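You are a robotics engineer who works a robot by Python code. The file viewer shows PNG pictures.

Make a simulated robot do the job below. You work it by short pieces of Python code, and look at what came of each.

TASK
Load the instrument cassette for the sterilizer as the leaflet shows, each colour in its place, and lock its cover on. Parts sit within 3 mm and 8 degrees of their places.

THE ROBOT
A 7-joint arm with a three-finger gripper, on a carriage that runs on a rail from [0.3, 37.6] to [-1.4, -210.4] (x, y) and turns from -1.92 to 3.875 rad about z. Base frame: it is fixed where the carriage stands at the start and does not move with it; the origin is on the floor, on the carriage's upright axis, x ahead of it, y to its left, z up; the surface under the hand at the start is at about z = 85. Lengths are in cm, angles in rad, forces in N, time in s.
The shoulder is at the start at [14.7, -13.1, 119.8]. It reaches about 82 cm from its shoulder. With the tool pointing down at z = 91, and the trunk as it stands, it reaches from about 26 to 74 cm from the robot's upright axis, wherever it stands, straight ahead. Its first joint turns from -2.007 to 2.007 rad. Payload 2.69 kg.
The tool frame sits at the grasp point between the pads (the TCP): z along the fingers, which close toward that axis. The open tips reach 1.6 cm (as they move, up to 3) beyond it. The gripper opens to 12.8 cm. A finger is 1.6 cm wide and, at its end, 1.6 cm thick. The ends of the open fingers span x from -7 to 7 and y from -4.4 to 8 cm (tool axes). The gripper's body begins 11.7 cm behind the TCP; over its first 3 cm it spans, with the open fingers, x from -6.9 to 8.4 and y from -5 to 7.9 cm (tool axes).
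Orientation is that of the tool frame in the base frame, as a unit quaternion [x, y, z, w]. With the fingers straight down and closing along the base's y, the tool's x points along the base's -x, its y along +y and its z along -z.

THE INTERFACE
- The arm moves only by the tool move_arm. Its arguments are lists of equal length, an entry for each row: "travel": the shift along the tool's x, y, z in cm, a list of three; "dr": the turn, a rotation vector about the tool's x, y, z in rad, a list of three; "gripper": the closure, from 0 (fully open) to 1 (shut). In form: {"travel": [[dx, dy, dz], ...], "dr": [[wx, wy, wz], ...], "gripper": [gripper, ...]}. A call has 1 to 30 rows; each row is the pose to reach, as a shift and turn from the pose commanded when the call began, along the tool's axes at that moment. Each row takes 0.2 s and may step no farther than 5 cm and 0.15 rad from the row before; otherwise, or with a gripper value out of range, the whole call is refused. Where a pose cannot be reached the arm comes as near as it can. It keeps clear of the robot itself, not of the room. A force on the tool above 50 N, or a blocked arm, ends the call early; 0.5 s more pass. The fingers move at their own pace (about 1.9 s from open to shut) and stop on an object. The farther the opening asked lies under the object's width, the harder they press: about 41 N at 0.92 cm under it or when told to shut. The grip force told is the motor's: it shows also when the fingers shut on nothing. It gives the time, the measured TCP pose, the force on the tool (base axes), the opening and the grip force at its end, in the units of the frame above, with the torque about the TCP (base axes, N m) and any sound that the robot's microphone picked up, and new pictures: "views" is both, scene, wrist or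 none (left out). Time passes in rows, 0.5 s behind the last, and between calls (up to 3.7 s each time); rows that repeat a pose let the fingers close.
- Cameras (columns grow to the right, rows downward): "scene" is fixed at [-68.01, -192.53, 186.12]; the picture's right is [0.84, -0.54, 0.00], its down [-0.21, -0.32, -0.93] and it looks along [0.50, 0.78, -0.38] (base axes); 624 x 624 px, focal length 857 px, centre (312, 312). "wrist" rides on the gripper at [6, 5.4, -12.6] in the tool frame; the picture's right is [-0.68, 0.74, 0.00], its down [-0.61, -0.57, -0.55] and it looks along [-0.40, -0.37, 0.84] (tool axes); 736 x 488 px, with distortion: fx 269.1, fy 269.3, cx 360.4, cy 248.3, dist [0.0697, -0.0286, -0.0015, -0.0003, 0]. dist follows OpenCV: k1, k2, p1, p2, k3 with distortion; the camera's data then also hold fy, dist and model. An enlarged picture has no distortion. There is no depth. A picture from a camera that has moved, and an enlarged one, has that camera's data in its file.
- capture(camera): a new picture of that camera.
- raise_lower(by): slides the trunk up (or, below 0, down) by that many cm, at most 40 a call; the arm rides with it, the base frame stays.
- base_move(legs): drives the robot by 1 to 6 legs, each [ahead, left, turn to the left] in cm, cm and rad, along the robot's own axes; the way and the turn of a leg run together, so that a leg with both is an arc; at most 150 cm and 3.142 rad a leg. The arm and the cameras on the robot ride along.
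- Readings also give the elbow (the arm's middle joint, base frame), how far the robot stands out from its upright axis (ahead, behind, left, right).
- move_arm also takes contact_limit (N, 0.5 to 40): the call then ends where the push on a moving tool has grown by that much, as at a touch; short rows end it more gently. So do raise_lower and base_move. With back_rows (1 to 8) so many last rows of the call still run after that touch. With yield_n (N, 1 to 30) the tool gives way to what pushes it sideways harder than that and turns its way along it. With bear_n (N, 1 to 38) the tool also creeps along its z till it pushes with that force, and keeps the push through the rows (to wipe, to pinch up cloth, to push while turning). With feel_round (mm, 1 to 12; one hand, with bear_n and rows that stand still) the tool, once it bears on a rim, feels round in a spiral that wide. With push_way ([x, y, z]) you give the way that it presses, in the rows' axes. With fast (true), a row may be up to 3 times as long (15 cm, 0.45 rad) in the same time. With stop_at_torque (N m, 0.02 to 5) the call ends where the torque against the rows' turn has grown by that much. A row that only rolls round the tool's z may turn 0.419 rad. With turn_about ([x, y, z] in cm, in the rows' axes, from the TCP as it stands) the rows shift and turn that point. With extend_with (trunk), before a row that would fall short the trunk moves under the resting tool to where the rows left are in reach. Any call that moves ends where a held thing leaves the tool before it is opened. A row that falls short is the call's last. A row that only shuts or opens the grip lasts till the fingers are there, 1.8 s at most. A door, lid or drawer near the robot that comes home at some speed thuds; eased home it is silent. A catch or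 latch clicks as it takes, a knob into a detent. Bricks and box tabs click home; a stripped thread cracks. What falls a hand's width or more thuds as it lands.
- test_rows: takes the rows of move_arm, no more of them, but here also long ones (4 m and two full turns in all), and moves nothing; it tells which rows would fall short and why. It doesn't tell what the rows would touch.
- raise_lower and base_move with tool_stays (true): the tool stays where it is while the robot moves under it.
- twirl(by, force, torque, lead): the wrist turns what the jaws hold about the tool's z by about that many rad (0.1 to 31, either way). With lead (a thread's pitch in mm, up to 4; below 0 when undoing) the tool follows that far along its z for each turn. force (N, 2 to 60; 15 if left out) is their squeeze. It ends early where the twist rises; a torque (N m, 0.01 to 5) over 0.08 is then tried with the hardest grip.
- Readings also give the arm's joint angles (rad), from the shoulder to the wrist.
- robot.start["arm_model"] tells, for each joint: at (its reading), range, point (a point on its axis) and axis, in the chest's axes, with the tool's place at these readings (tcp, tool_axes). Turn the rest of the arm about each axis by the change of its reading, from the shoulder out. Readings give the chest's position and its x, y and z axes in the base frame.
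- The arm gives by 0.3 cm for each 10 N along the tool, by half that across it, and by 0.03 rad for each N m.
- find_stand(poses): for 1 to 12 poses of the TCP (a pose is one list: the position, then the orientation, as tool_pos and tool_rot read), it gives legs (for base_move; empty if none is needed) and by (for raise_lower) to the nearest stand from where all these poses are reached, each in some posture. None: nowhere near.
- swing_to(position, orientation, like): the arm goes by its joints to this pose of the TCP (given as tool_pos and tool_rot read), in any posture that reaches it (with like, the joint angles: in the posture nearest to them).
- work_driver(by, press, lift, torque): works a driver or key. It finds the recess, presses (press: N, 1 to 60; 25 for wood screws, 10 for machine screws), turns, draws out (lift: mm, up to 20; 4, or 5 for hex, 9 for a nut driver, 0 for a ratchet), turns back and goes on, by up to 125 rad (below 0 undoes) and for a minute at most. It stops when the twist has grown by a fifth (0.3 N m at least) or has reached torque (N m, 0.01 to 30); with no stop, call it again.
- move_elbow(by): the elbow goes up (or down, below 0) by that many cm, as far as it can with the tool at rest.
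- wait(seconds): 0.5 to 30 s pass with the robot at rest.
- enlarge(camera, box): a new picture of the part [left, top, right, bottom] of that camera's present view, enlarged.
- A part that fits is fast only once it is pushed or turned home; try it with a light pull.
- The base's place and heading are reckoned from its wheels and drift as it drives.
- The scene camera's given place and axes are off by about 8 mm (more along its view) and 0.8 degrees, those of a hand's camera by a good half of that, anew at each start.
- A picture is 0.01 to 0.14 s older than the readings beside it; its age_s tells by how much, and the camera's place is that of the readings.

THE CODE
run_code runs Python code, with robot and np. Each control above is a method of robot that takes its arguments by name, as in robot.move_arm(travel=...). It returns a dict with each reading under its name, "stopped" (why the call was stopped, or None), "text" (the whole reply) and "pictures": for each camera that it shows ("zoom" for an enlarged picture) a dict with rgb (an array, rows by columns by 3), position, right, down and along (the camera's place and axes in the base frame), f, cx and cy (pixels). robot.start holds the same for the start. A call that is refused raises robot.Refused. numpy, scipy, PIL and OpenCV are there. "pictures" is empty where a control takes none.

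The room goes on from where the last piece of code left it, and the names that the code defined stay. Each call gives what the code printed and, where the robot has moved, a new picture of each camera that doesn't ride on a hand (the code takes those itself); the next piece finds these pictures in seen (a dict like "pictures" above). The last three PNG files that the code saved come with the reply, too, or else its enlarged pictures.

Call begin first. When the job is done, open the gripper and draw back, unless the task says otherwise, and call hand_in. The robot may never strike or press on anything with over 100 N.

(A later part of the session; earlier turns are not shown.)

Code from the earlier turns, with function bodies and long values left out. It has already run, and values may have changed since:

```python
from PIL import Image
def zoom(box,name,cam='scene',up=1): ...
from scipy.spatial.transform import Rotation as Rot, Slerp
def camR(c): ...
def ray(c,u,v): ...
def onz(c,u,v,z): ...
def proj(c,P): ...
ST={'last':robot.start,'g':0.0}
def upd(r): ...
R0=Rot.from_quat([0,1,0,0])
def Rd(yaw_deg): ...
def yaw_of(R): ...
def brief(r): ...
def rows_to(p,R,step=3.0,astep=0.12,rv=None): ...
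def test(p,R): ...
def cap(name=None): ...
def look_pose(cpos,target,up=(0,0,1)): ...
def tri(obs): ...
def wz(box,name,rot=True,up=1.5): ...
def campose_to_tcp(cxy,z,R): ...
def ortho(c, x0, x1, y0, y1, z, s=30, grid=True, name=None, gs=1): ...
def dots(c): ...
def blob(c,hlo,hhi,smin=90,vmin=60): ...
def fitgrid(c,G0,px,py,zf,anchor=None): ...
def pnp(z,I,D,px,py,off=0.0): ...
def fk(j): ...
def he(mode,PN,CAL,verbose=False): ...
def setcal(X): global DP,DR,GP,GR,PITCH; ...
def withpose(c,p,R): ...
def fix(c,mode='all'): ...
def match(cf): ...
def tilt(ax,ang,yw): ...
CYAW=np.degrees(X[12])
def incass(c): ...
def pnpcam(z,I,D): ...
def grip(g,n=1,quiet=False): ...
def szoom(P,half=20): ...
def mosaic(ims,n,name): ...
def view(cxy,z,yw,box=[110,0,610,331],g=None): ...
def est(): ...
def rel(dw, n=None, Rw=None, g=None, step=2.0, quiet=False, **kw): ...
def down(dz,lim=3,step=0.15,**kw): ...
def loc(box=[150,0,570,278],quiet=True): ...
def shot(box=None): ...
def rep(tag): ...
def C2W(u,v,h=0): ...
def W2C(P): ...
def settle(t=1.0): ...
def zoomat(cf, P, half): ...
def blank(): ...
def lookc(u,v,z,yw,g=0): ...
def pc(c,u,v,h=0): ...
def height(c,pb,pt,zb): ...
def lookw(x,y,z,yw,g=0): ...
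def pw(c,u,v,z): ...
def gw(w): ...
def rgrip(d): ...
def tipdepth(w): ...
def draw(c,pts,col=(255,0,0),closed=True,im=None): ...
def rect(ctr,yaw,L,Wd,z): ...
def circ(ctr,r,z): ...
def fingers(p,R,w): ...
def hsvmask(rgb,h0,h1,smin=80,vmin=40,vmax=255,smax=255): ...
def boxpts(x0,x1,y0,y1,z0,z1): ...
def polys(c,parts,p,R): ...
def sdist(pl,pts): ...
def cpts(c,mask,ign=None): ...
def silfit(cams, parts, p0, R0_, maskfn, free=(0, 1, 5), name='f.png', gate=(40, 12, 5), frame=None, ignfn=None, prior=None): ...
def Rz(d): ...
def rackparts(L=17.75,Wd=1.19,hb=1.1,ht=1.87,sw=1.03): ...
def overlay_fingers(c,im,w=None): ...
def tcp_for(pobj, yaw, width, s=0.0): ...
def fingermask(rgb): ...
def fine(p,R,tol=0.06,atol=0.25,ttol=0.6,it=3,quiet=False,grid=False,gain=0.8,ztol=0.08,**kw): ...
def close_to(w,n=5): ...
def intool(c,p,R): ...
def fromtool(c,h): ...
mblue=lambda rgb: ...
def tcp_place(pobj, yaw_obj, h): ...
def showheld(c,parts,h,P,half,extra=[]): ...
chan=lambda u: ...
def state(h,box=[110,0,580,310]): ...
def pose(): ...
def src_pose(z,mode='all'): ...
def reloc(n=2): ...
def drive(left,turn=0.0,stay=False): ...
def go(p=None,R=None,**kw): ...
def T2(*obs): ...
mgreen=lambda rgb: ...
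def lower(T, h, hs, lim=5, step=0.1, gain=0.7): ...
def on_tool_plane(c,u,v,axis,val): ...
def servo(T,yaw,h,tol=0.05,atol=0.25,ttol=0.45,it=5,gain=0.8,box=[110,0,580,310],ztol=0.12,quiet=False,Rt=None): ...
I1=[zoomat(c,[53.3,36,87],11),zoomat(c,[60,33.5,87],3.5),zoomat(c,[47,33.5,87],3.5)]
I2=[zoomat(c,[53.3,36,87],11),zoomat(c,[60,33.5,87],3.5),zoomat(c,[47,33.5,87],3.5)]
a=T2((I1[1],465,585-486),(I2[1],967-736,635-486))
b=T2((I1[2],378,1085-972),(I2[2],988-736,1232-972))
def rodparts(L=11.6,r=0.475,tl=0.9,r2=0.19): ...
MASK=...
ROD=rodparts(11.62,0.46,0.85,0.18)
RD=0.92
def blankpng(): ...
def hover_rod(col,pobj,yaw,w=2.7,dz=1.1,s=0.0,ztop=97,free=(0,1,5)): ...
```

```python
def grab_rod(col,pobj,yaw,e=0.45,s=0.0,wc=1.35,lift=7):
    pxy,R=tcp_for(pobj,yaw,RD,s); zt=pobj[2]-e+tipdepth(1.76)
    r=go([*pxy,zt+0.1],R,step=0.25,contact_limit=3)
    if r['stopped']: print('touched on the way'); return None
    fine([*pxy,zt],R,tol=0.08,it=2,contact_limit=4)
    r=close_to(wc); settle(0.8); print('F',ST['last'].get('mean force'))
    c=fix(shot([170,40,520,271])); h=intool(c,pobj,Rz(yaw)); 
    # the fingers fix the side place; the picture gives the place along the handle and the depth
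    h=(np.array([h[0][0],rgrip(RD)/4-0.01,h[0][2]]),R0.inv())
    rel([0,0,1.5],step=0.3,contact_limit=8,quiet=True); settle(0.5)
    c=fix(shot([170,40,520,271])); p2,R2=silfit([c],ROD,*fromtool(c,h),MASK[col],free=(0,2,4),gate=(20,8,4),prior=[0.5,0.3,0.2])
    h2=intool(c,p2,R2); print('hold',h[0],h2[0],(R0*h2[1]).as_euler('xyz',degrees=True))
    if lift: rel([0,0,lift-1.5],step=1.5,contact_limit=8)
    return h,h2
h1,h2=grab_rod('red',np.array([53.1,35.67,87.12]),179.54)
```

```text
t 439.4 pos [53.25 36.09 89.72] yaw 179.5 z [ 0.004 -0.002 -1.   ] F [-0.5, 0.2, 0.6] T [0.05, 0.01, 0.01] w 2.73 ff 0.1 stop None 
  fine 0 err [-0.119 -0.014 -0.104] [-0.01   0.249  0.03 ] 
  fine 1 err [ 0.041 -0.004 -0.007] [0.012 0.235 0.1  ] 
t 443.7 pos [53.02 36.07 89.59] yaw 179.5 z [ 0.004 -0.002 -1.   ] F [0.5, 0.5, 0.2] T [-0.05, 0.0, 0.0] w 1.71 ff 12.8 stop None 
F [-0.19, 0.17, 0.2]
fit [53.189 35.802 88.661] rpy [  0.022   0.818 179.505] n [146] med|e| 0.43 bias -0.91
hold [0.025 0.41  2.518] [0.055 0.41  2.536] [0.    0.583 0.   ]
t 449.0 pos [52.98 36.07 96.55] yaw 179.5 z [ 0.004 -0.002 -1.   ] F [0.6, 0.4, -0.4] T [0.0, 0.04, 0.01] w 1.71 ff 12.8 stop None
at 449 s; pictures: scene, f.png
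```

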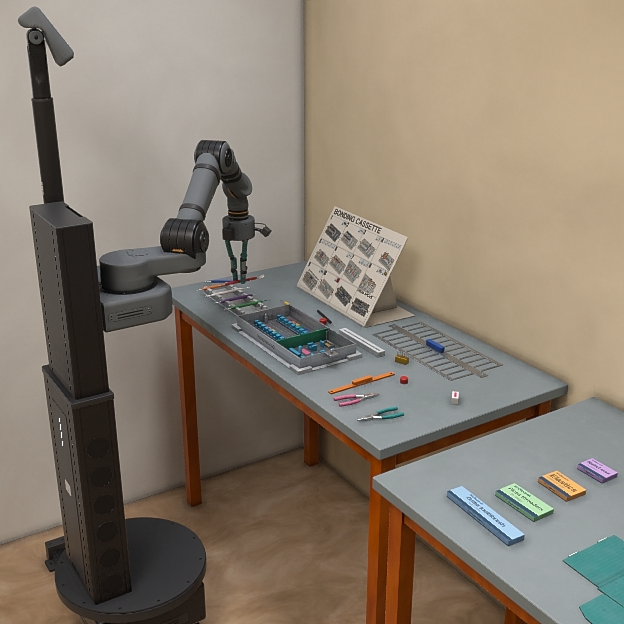

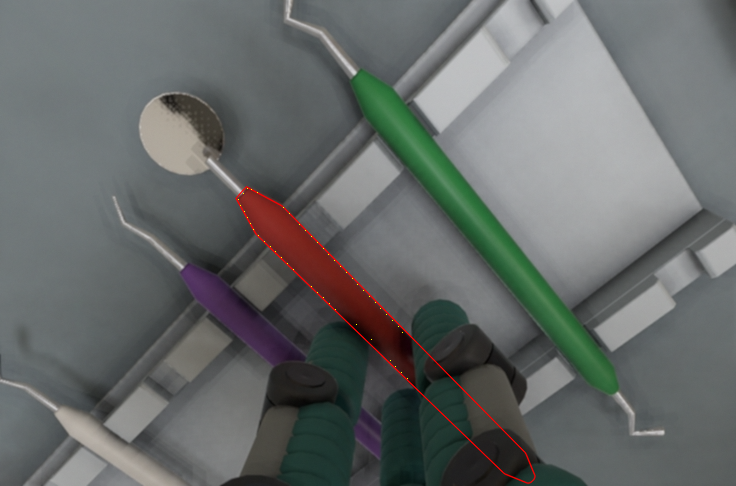

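```python
HOLD=(np.array([0.05,0.41,2.53]),R0.inv()*Rot.from_euler('y',0.3,degrees=True))
SLOT={n:6.975+7.7-2.2*i for i,n in enumerate(['red','orange','yellow','green','blue','purple','black','white'])}
T=C2W(0,SLOT['red'],1.6); YT=180+CYAW
p,R=tcp_place(T+[0,0,7],YT,HOLD); go(p,R,step=2.5,quiet=True); settle(0.5)
p,R=tcp_place(T+[0,0,3.2],YT,HOLD); go(p,R,step=0.8,contact_limit=4)
c=servo(T+[0,0,3.0],YT,HOLD,tol=0.1,atol=0.4,ttol=0.8,it=2)
c,r=lower(T,HOLD,[1.05],lim=3,step=0.15)
c=servo(T+[0,0,1.0],YT,HOLD,tol=0.06,atol=0.4,ttol=0.8,it=3)
p,Ro=fromtool(c,HOLD)
mosaic([showheld(c,ROD,HOLD,p+[5,0,0],4.2),c['rgb']],2,'m.png'); print(ST['last']['joint angles'])
```

```text
t 453.7 pos [52.78 18.5  92.52] yaw 179.8 z [ 0.     0.004 -1.   ] F [-0.2, -0.1, -0.8] T [-0.04, 0.04, -0.01] w 1.71 ff 12.8 stop None 
  servo 0 err [ 0.084 -0.001 -0.098] [-0.187  0.24  -0.05 ] 47
t 457.8 pos [52.95 18.51 90.41] yaw 179.8 z [ 0.     0.004 -1.   ] F [0.3, 0.1, -0.4] T [0.02, -0.01, 0.0] w 1.71 ff 12.5 stop None 
  held at [-0.079 14.79   2.669] rpy [ -0.238   0.224 180.033] F [0.3, -0.09, -0.92] T [-0.01, 0.0, -0.06] n 41
  servo 0 err [ 0.082 -0.116 -0.06 ] [-0.226  0.22  -0.036] 42
  servo 1 err [0.052 0.02  0.045] [-0.191  0.228 -0.032] 41
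[0.599, -1.08, 0.85, 1.792, -0.141, 0.579, -2.815]
at 461 s; pictures: scene, m.png
```

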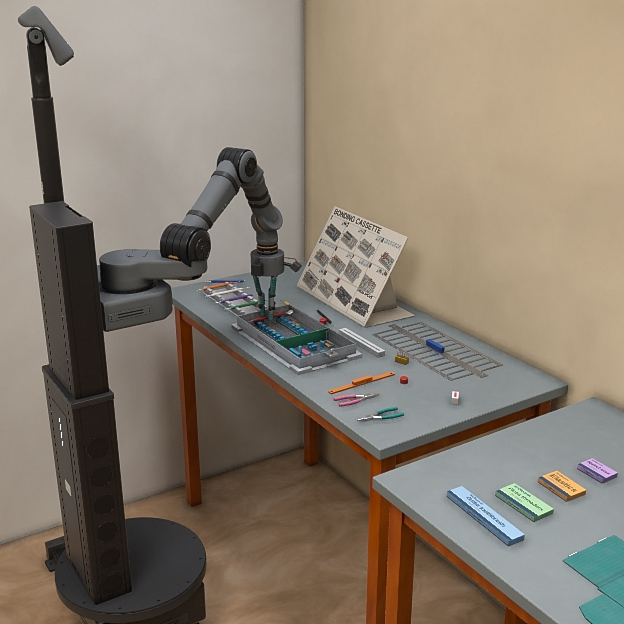

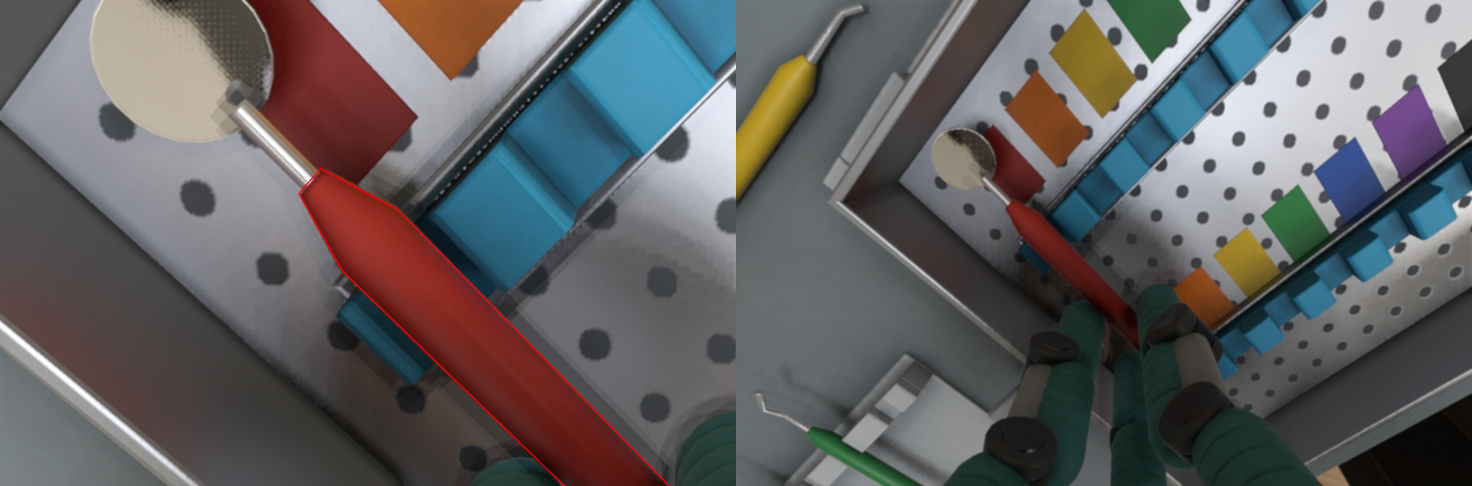

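```python
c,r=lower(T,HOLD,[0.35],lim=3,step=0.06)
if not r['stopped']: c,r=lower(T,HOLD,[-0.3],lim=5,step=0.05)
p,Ro=fromtool(c,HOLD)
mosaic([showheld(c,ROD,HOLD,p+[5,0,0],4.2),c['rgb']],2,'m.png')
```

```text
t 463.6 pos [53.05 18.35 89.69] yaw 179.8 z [ 0.     0.004 -1.   ] F [-0.4, 0.0, -1.0] T [0.02, 0.0, -0.02] w 1.71 ff 11.9 stop None 
  held at [ 0.08  14.62   1.904] rpy [ -0.186   0.217 180.061] F [-0.43, 0.22, 0.3] T [0.01, 0.01, 0.03] n 35
t 468.0 pos [52.84 18.45 89.29] yaw 179.8 z [ 0.     0.004 -1.   ] F [0.1, -0.2, 0.8] T [-0.04, -0.06, -0.04] w 1.71 ff 12.3 stop stopped in row 13: the force on the tool changed by as much as was asked; the commanded pose now lies on the row's line, as far along as the tool got 
  held at [-0.035 14.668  1.532] rpy [ -0.162   0.262 180.042] F [-0.07, -0.5, 0.43] T [0.0, -0.07, -0.05] n 35
at 469 s; pictures: scene, m.png
```

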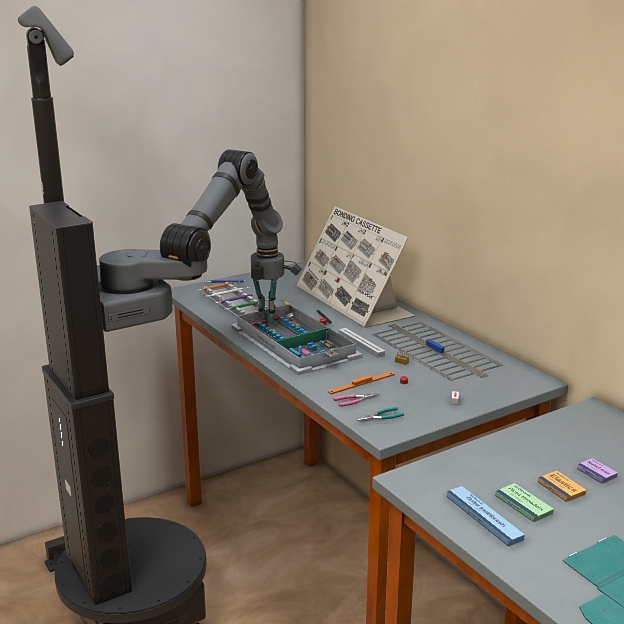

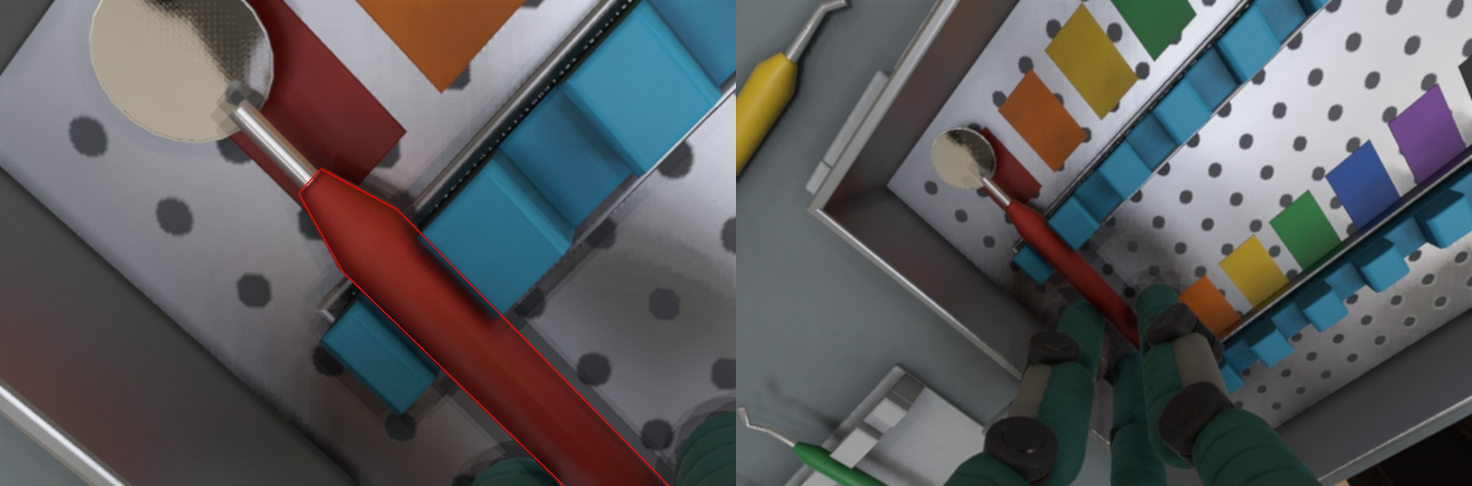

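```python
r=down(0.5,lim=9,step=0.05); c=state(HOLD)
close_to(2.4,4); settle(0.5); cb=loc([110,0,580,310]); 
rel([0,0,3.5],step=0.4,contact_limit=3); settle(0.8); c=loc([110,0,580,310])
z=zoomat(c,C2W(3,14.6,1.55),7)
p2,R2=silfit([z],ROD,C2W(0,SLOT['red'],1.55),Rz(CYAW),MASK['red'],gate=(10,5,3)); print(W2C(p2))
```

```text
t 471.0 pos [53.1  18.33 89.33] yaw 179.7 z [ 0.     0.002 -1.   ] F [-1.3, 1.0, 0.7] T [0.02, 0.01, 0.02] w 1.71 ff 12.2 stop stopped in row 8: the force on the tool changed by as much as was asked; the commanded pose now lies on the row's line, as far along as the tool got 
  held at [ 0.072 14.621  1.532] rpy [ -0.202   0.269 180.063] F [0.2, 1.1, 0.54] T [0.03, -0.02, -0.01] n 32
t 473.1 pos [53.06 18.32 89.3 ] yaw 179.7 z [-0.004 -0.002 -1.   ] F [-0.4, 0.5, -0.2] T [-0.01, 0.01, -0.01] w 2.41 ff 0.0 stop None 
t 475.8 pos [52.94 18.3  92.79] yaw 179.7 z [-0.004 -0.002 -1.   ] F [0.9, -0.4, -0.5] T [0.0, -0.01, 0.02] w 2.41 ff 0.0 stop None 
fit [53.028 17.873 86.853] rpy [ 0.     0.    -0.606] n [157] med|e| 0.35 bias -0.28
[ 0.071 14.63   1.55 ]
at 477 s; pictures: scene, f.png
```

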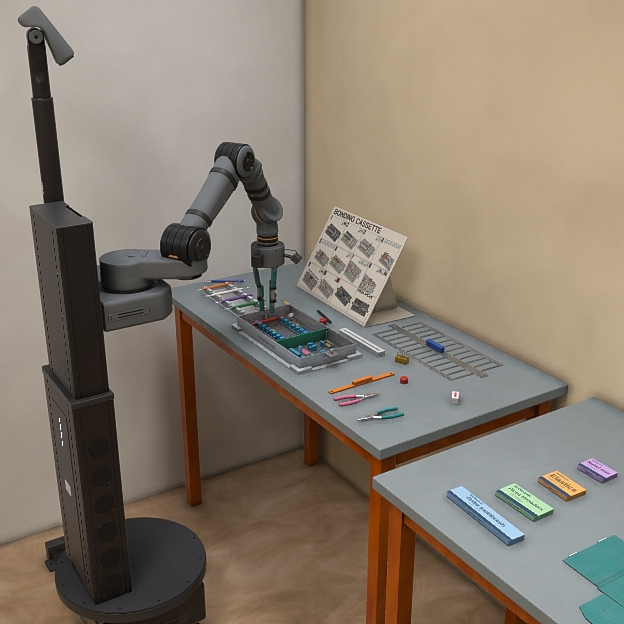

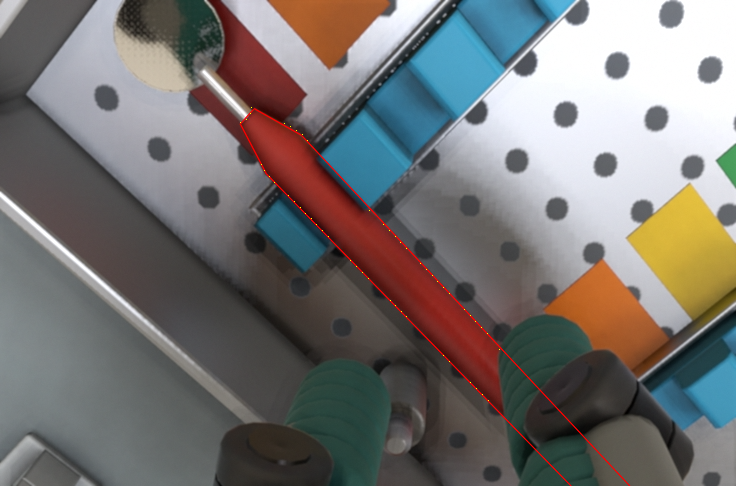

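```python
rel([0,0,6],quiet=True); go([53,30,99],Rd(90),g=0,quiet=True); go([53,40,99],Rd(42.6),quiet=True)
c=lookw(46,47,97,42.6); O1=[zoomat(c,[53.3,48,87],11),zoomat(c,[53.3,52.8,87],7)]
c=lookw(53,41,97,100); O2=[zoomat(c,[53.3,48,87],11),zoomat(c,[53.3,52.8,87],7)]
pobj,Robj=silfit(O1+O2,ROD,[53.2,52.75,87.12],Rz(-0.44),MASK['orange'],free=(0,1,2,5),gate=(20,8,4)); print(W2C(pobj))
```

```text
fit [53.192 52.689 87.037] rpy [ 0.     0.    -0.456] n [398, 435, 265, 485] med|e| 0.44 bias 0.39
[-0.034 49.446  1.734]
at 488 s; pictures: scene, f.png
```

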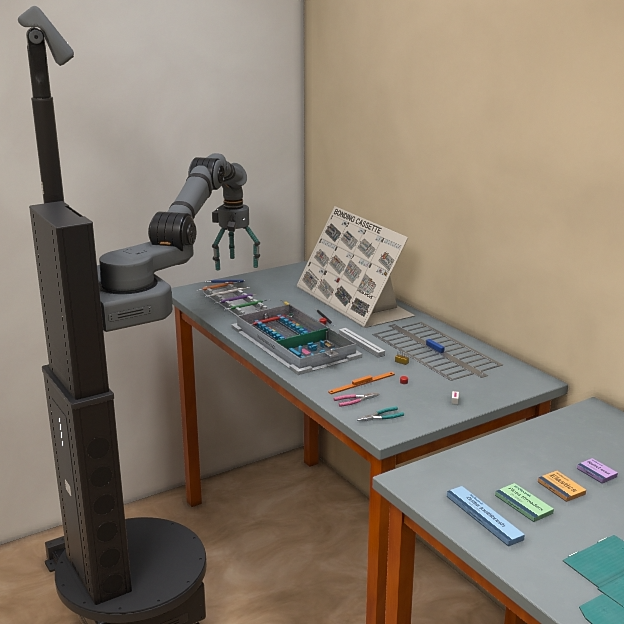

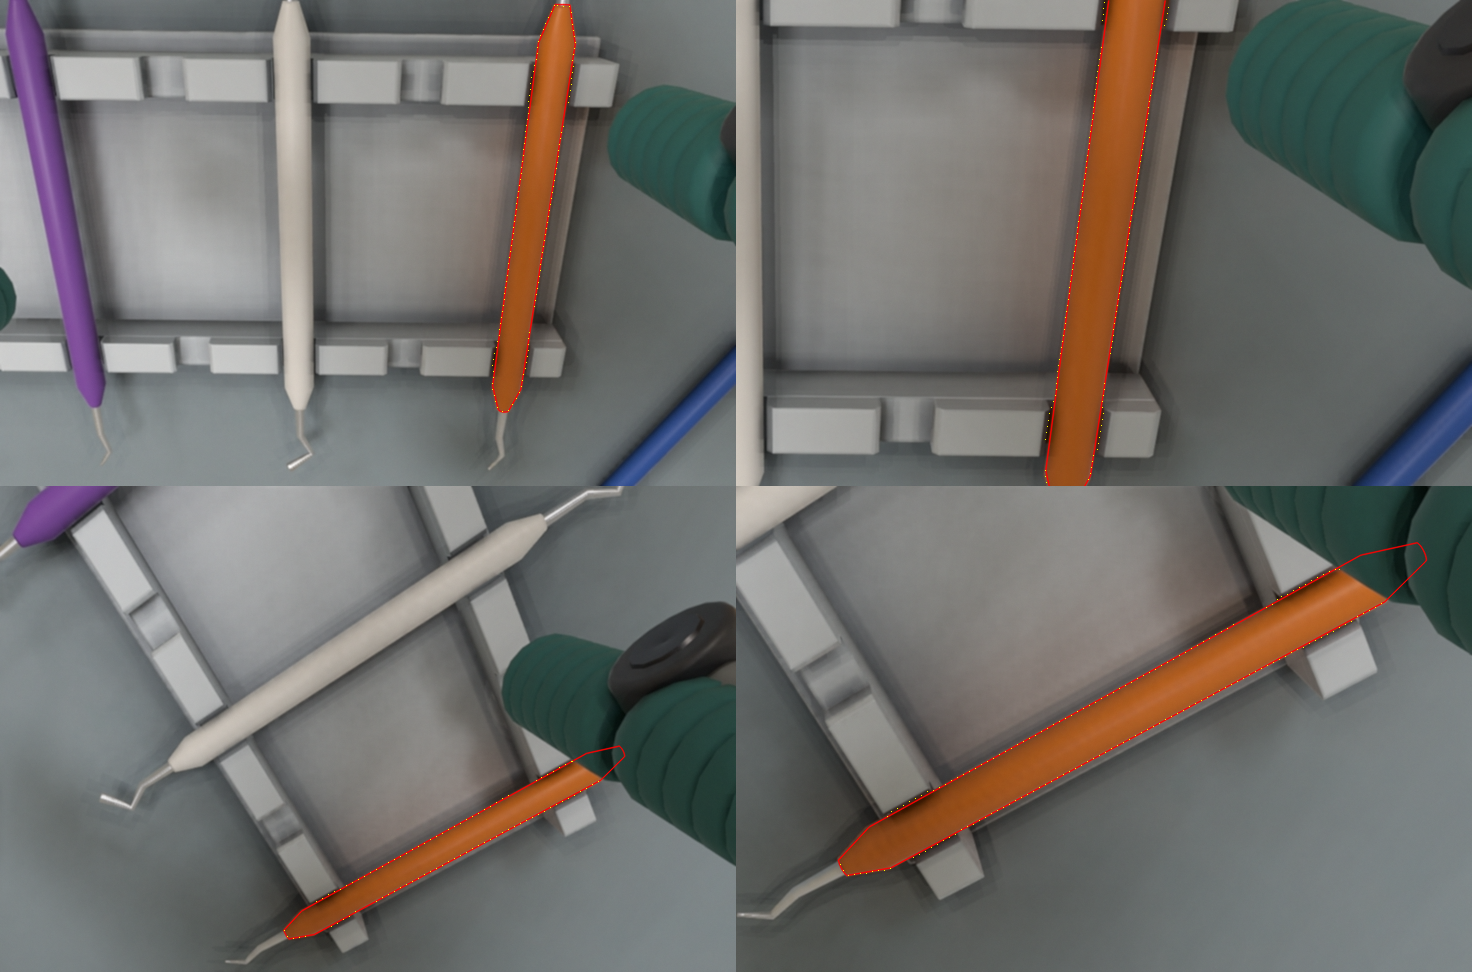

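```python
ZS=87.09
def Rtilt(th,yaw=None):
    yaw=CYAW if yaw is None else yaw
    return Rz(yaw)*Rot.from_euler('x',th,degrees=True)*R0
def tcp_rod(pobj,R,e,s=0.0): return np.array(pobj)-R.apply([s,0.41,tipdepth(1.71)-e])
def hover_t(col,pobj,R,w=2.7,back=1.3,ztop=98,free=(0,1,5),yaw=None):
    yaw=CYAW if yaw is None else yaw
    p=tcp_rod(pobj,R,-back); zt=R.apply([0,0,1]); p0=p-zt*3.5
    go([*p0[:2],ztop],R,g=gw(w),quiet=True); settle(0.5); go(p0,R,step=1.5,quiet=True); go(p,R,step=0.8,contact_limit=4,quiet=True); fine(p,R,tol=0.15,it=2,quiet=True)
    c=fix(shot([170,40,520,271]))
    p2,R2=silfit([c],ROD,pobj,Rz(yaw),MASK[col],free=free,gate=(30,10,4),prior=[1,1,0.3][:len(free)])
    Image.fromarray(overlay_fingers(c,np.array(Image.open('f.png')))).save('f.png')
    return p2,R2
R26=Rtilt(26)
print(test(tcp_rod([53.19,52.69,ZS],R26,0.4),R26))
pobj,Robj=hover_t('orange',[53.19,52.69,ZS],R26); print(ST['last']['joint angles'])
```

```text
every row is in reach
fit [53.221 52.621 87.09 ] rpy [ 0.     0.    -0.372] n [200] med|e| 0.40 bias -0.00
[0.145, -0.929, 1.065, 1.407, 0.648, 0.534, -0.03]
at 499 s; pictures: scene, f.png
```

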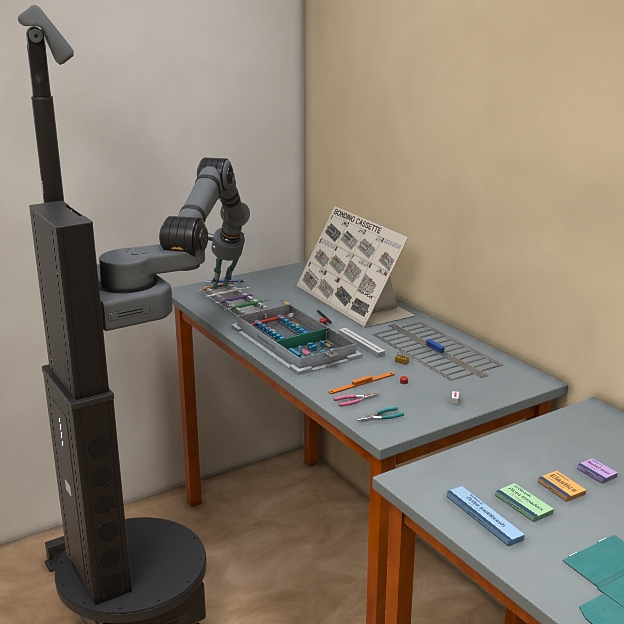

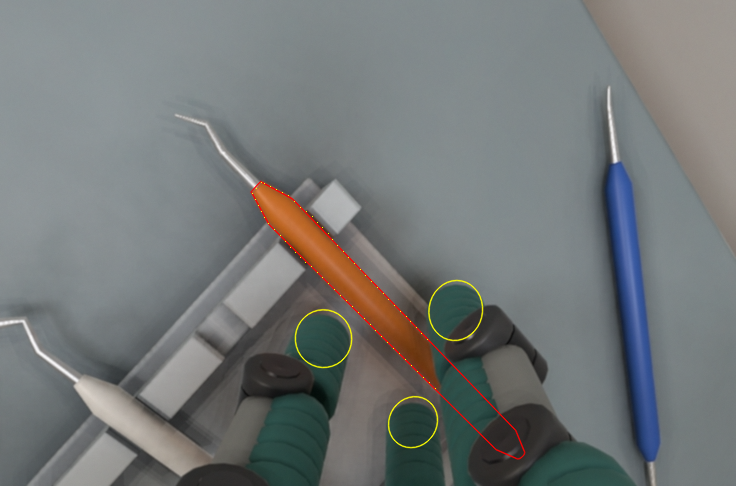

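```python
def grab_t(col,pobj,R,e=0.4,wc=1.35,lift=7,yaw=None):
    yaw=CYAW if yaw is None else yaw
    p=tcp_rod(pobj,R,e); zt=R.apply([0,0,1])
    r=go(p-zt*0.12,R,step=0.25,contact_limit=3)
    if r['stopped']: print('touched on the way'); return None
    fine(p,R,tol=0.07,ztol=0.07,it=3,contact_limit=4)
    r=close_to(wc); settle(0.8); print('F',ST['last'].get('mean force'))
    c=fix(shot([170,40,520,271])); h=intool(c,np.array(pobj),Rz(yaw)); print('by place',h[0],(Rz(0)*h[1].inv()*R0.inv()).as_euler('xyz',degrees=True))
    th=(h[1].inv()*R0.inv()).as_euler('xyz',degrees=True)[0]
    h=(np.array([h[0][0],0.41,h[0][2]]),(Rot.from_euler('x',th,degrees=True)*R0).inv())
    rel([0,0,1.5],step=0.3,contact_limit=8,quiet=True); settle(0.5)
    c=fix(shot([170,40,520,271])); p2,R2=silfit([c],ROD,*fromtool(c,h),MASK[col],free=(0,1,5),gate=(20,8,4),prior=[0.5,0.3,0.2])
    h2=intool(c,p2,R2); print('hold',h[0],h2[0],(h2[1].inv()*R0.inv()).as_euler('xyz',degrees=True))
    if lift: rel([0,0,lift-1.5],step=1.5,contact_limit=8)
    return h,h2
h1,h2=grab_t('orange',[53.21,52.64,ZS],R26)
```

```text
t 500.6 pos [53.16 50.97 89.5 ] yaw -0.5 z [ 0.008  0.439 -0.899] F [-1.0, -0.5, 0.0] T [0.0, 0.02, 0.0] w 2.73 ff 0.0 stop None 
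  fine 0 err [ 0.039  0.15  -0.322] [-0.003  0.198  0.132] 
  fine 1 err [ 0.071  0.008 -0.051] [0.037 0.196 0.17 ] 
  fine 2 err [-0.061 -0.036  0.034] [0.022 0.183 0.172] 
t 506.5 pos [53.24 51.21 89.15] yaw -0.5 z [ 0.008  0.439 -0.899] F [-0.2, -1.1, 0.7] T [0.02, -0.01, -0.03] w 1.68 ff 11.5 stop None 
F [-0.02, -0.15, -0.26]
by place [0.075 0.395 2.511] [25.978 -0.182 -0.172]
fit [53.161 52.591 88.589] rpy [ 0.055 -0.207 -0.684] n [182] med|e| 0.43 bias -0.01
hold [0.075 0.41  2.511] [0.123 0.383 2.498] [25.978  0.     0.072]
t 512.2 pos [52.95 51.47 96.09] yaw -0.5 z [ 0.008  0.439 -0.899] F [0.3, 0.4, 0.2] T [0.0, -0.01, 0.02] w 1.68 ff 11.3 stop None
at 512 s; pictures: scene, f.png
```

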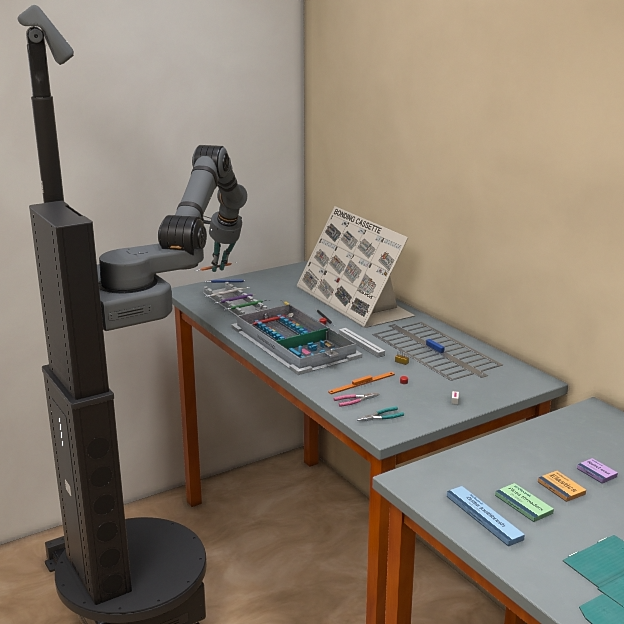

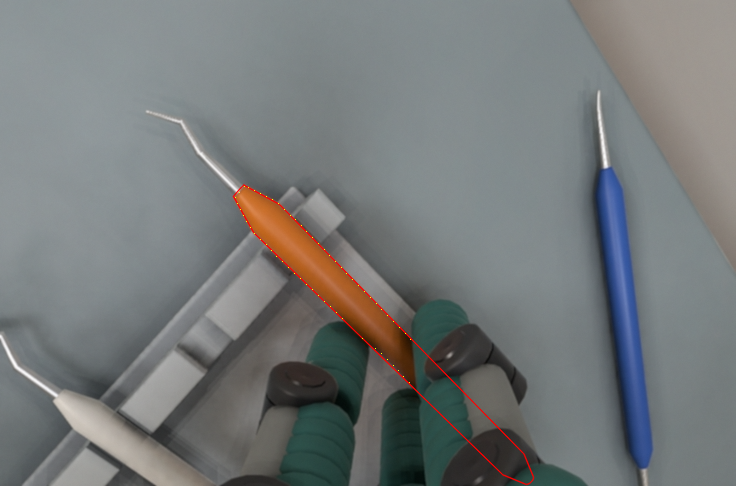

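```python
HOLD=h2
def tool_for(T,yaw,h):
    R=Rz(yaw)*h[1].inv(); return np.array(T)-R.apply(h[0]),R
LB=[110,0,580,310]
def bring(col,h,yaw=None,v=None):
    yaw=CYAW if yaw is None else yaw
    T=C2W(0,SLOT[col] if v is None else v,1.55)
    p,R=tool_for(T+[0,0,7],yaw,h); t=test(p,R)
    if 'every' not in t: print(t); return None
    go(p,R,step=2.5,quiet=True); settle(0.5)
    p,R=tool_for(T+[0,0,3.4],yaw,h); go(p,R,step=0.8,contact_limit=4,quiet=True)
    c=servo(T+[0,0,3.2],yaw,h,tol=0.12,atol=0.4,ttol=0.8,ztol=0.3,it=2)
    c,r=lower(T,h,[1.15],lim=3,step=0.15)
    if r['stopped']: return None
    c=servo(T+[0,0,1.05],yaw,h,tol=0.07,atol=0.4,ttol=0.8,ztol=0.2,it=3)
    p,Ro=fromtool(c,h)
    mosaic([showheld(c,ROD,h,p+[-4.5,0,0],4.5),c['rgb']],2,'m.png'); print(ST['last']['joint angles'])
    return T
T=bring('orange',HOLD)
```

```text
servo 0 err [-0.141  0.238 -0.412] [-0.156  0.178 -0.031] 48
  servo 1 err [-0.123  0.064 -0.052] [-0.146  0.202 -0.027] 46
  servo 2 err [-0.041  0.005 -0.044] [-0.124  0.195 -0.029] 46
t 525.6 pos [52.87 14.12 90.08] yaw -0.4 z [ 0.003  0.442 -0.897] F [-0.7, -0.1, -1.7] T [0.01, 0.0, 0.0] w 1.68 ff 11.4 stop None 
  held at [-0.083 12.403  2.703] rpy [ 0.143 -0.189  0.029] F [0.01, -0.1, -0.09] T [-0.03, -0.01, -0.01] n 37
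  servo 0 err [ 0.085  0.071 -0.102] [-0.143  0.19  -0.03 ] 37
  servo 1 err [-0.056  0.044  0.004] [-0.161  0.187 -0.017] 43
[0.93, -1.066, 0.944, 1.787, 0.799, 0.648, -0.904]
at 529 s; pictures: scene, m.png
```

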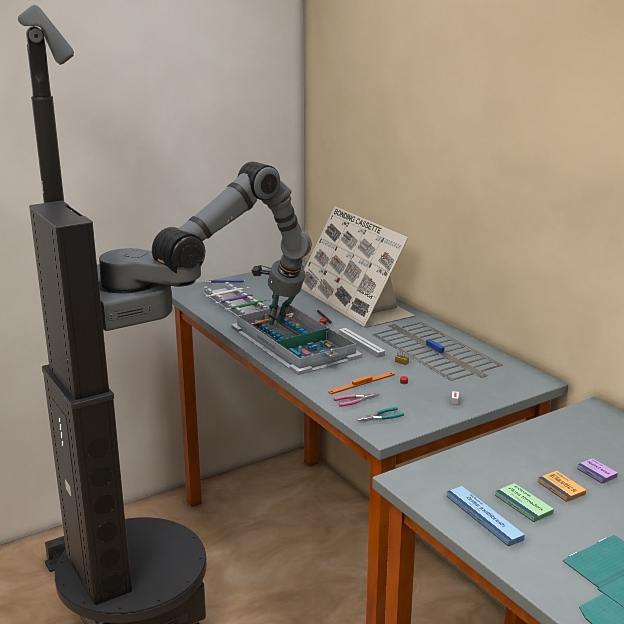

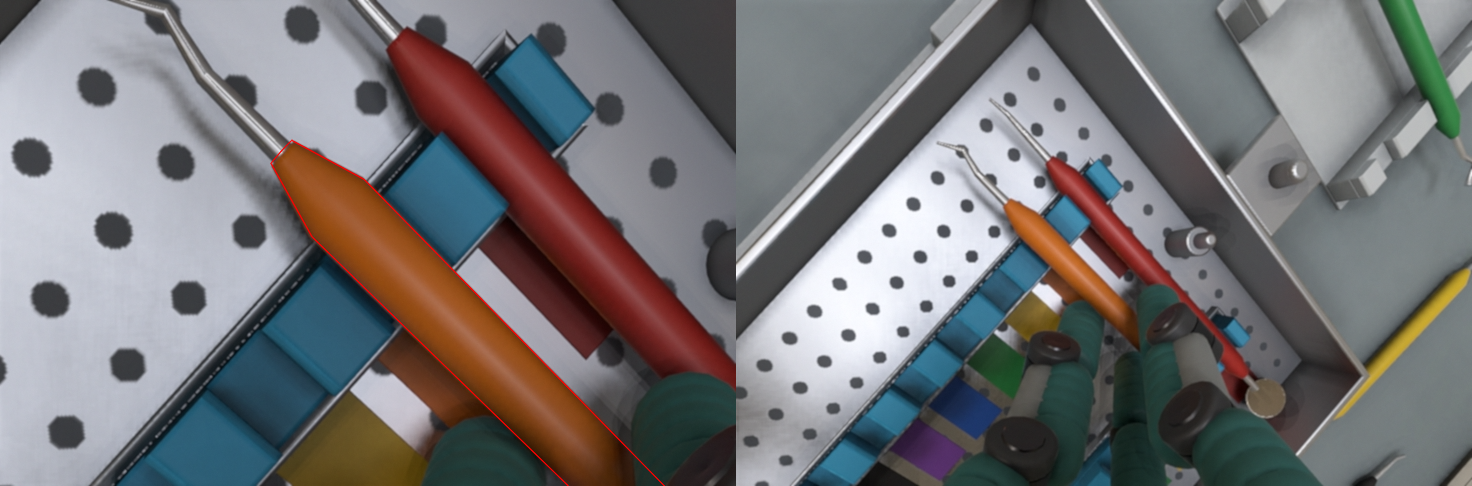

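```python
def seat(T,h):
    c,r=lower(T,h,[0.35],lim=3,step=0.06)
    if not r['stopped']: c,r=lower(T,h,[-0.2],lim=3,step=0.05)
    p,Ro=fromtool(c,h)
    mosaic([showheld(c,ROD,h,p+[-4.5,0,0],4.5),c['rgb']],2,'m.png')
    return W2C(p)
print(seat(T,HOLD))
```

```text
t 532.1 pos [52.87 14.46 89.25] yaw -0.4 z [ 0.005  0.442 -0.897] F [-1.3, -0.3, 0.3] T [-0.02, -0.03, -0.05] w 1.68 ff 11.1 stop stopped in row 12: the force on the tool changed by as much as was asked; the commanded pose now lies on the row's line, as far along as the tool got 
  held at [-0.018 12.553  1.987] rpy [ 0.136 -0.165 -0.029] F [-0.17, -1.38, 0.16] T [-0.03, 0.02, -0.02] n 40
[-0.018 12.553  1.987]
at 533 s; pictures: scene, m.png
```

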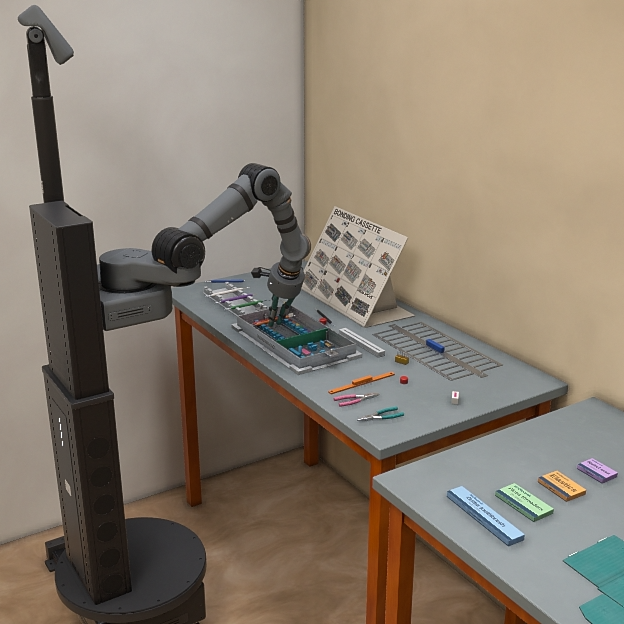

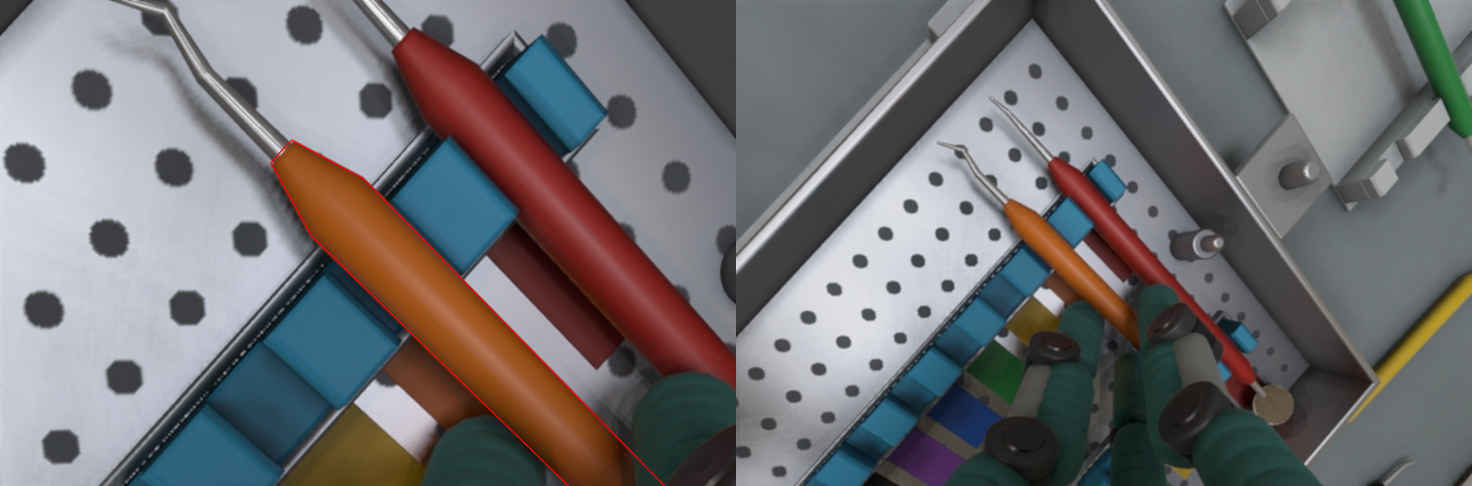

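```python
def seat(T,h,tries=4):
    for k in range(tries):
        c,r=lower(T,h,[0.35,-0.2] if k==0 else [-0.2],lim=3.5,step=0.06,gain=1.0)
        p,Ro=fromtool(c,h)
        if p[2]-T[2]<0.09: break
    mosaic([showheld(c,ROD,h,p+[-4.5,0,0],4.5),c['rgb']],2,'m.png')
    return W2C(p)
rel([0,-0.08,0],contact_limit=4,quiet=True)
print(seat(T,HOLD,2))
```

```text
t 533.9 pos [52.92 14.45 89.22] yaw -0.3 z [ 0.007  0.44  -0.898] F [-0.1, -1.5, 1.3] T [0.02, -0.02, -0.02] w 1.68 ff 11.5 stop None 
  held at [-0.026 12.524  1.931] rpy [ 0.105 -0.258  0.003] F [-0.09, -0.44, 0.22] T [-0.01, -0.01, -0.02] n 40
t 536.9 pos [52.9  14.27 88.73] yaw -0.4 z [ 0.007  0.442 -0.897] F [1.0, 1.7, 2.1] T [0.05, 0.03, 0.02] w 1.68 ff 10.8 stop None 
  held at [ 0.021 12.43   1.486] rpy [ 0.305 -0.203 -0.041] F [0.94, 2.01, 2.04] T [0.06, 0.03, -0.02] n 40
[ 0.021 12.43   1.486]
at 538 s; pictures: scene, m.png
```

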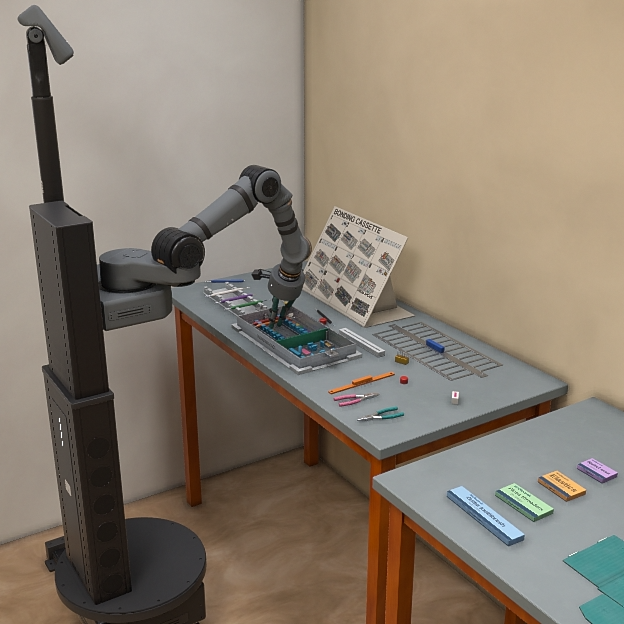

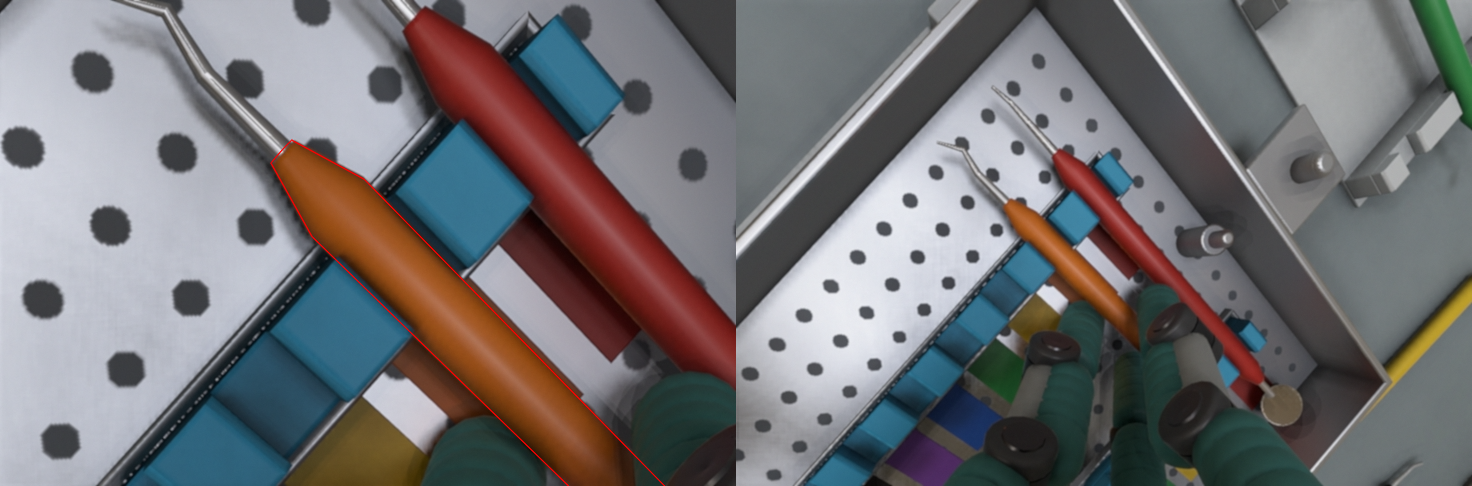

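```python
def release_t(col,w=2.4):
    F=np.array(ST['last'].get('mean force') or [0,0,0])
    rel([F[0]*0.012,F[1]*0.012,0.04+max(0,F[2])*0.025],quiet=True); settle(0.5)
    close_to(w,5); settle(0.5); zt=pose()[1].apply([0,0,1])
    r=rel(-zt*1.2,step=0.2,contact_limit=3,quiet=True)
    if r['stopped']: brief(r); return
    rel(-zt*2.5,step=0.7,contact_limit=4); settle(0.8); c=loc(LB)
    z=zoomat(c,C2W(-3,SLOT[col],1.55),7)
    p2,R2=silfit([z],ROD,C2W(0,SLOT[col],1.55),Rz(CYAW),MASK[col],gate=(10,5,3)); print(col,'at',W2C(p2)-[0,SLOT[col],0])
release_t('orange')
```

```text
t 540.0 pos [52.88 14.27 88.75] yaw -0.4 z [ 0.007  0.439 -0.899] F [0.0, -1.3, 0.4] T [0.01, 0.01, 0.05] w 2.44 ff 0.0 stop None 
t 543.7 pos [52.88 12.58 91.99] yaw -0.4 z [ 0.007  0.44  -0.898] F [-0.3, 0.0, 0.4] T [0.02, 0.01, -0.04] w 2.44 ff 0.1 stop None 
fit [52.977 15.667 86.853] rpy [ 0.     0.    -0.443] n [202] med|e| 0.38 bias -0.39
orange at [ 0.037 -0.052  1.55 ]
at 544 s; pictures: scene, f.png
```

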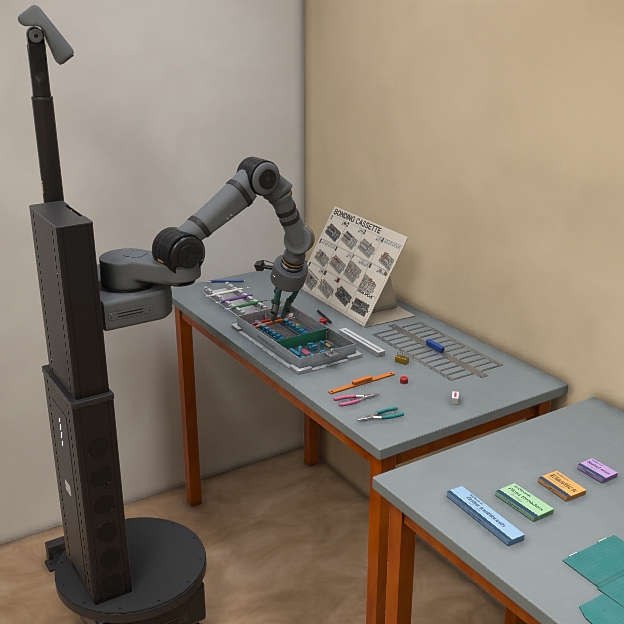

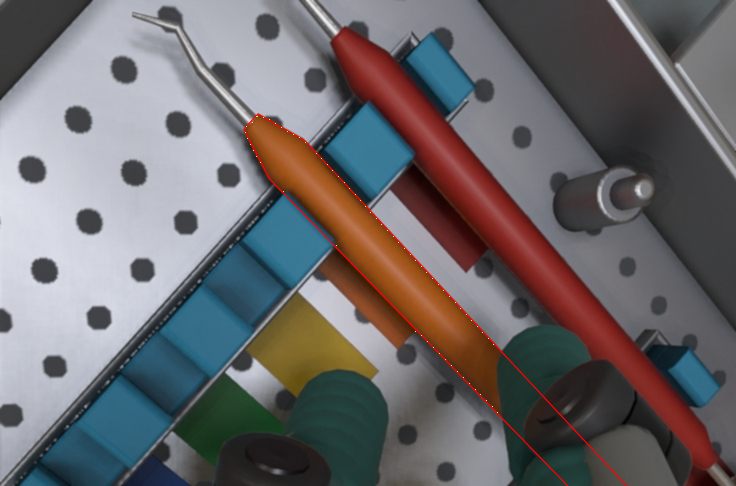

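```python
rel([0,0,7],quiet=True); go([54,12,100],Rd(42.6),g=0,quiet=True)
drive(12)
c=lookc(-3,-10,99,42.6); c=reloc(1)
c=lookw(58,22,96,42.6); Y1=[zoomat(c,[66.4,25.3,85.5],10),zoomat(c,[70.5,13,85.5],10)]
c=lookw(64,14,96,100); Y2=[zoomat(c,[66.4,25.3,85.5],10),zoomat(c,[70.5,13,85.5],10)]
pY,RY=silfit([Y1[0],Y2[0]],ROD,[66.4,25.3,85.45],Rz(86),MASK['yellow'],free=(0,1,2,5),gate=(40,12,4))
mosaic([Y1[1]['rgb'],Y2[1]['rgb']],2,'m.png')
```

```text
t 549.6 pos [ 54.01  24.12 100.08] yaw 42.7 z [-0.003  0.001 -1.   ] F [0.7, 0.1, -0.5] T [-0.01, -0.01, 0.02] w 12.77 ff 0.1 stop None 
[0.37, 22.02, -0.008] [0.632, -0.958, 0.597, 1.808, -0.225, 0.862, -0.653]
loc n 62 corr [0.025 0.007 0.05 ] [-0.035 -0.005  0.03 ]
reloc 60 [-4. -9.] [ 7. 10.] [0.027 0.008 0.048] [-0.034  0.006  0.034] drift [-0.028  0.065  0.   ] -0.07284299882702328
fit [66.227 25.708 85.262] rpy [ 0.     0.    85.816] n [250, 237] med|e| 0.31 bias 0.63
at 560 s; pictures: scene, f.png, m.png
```

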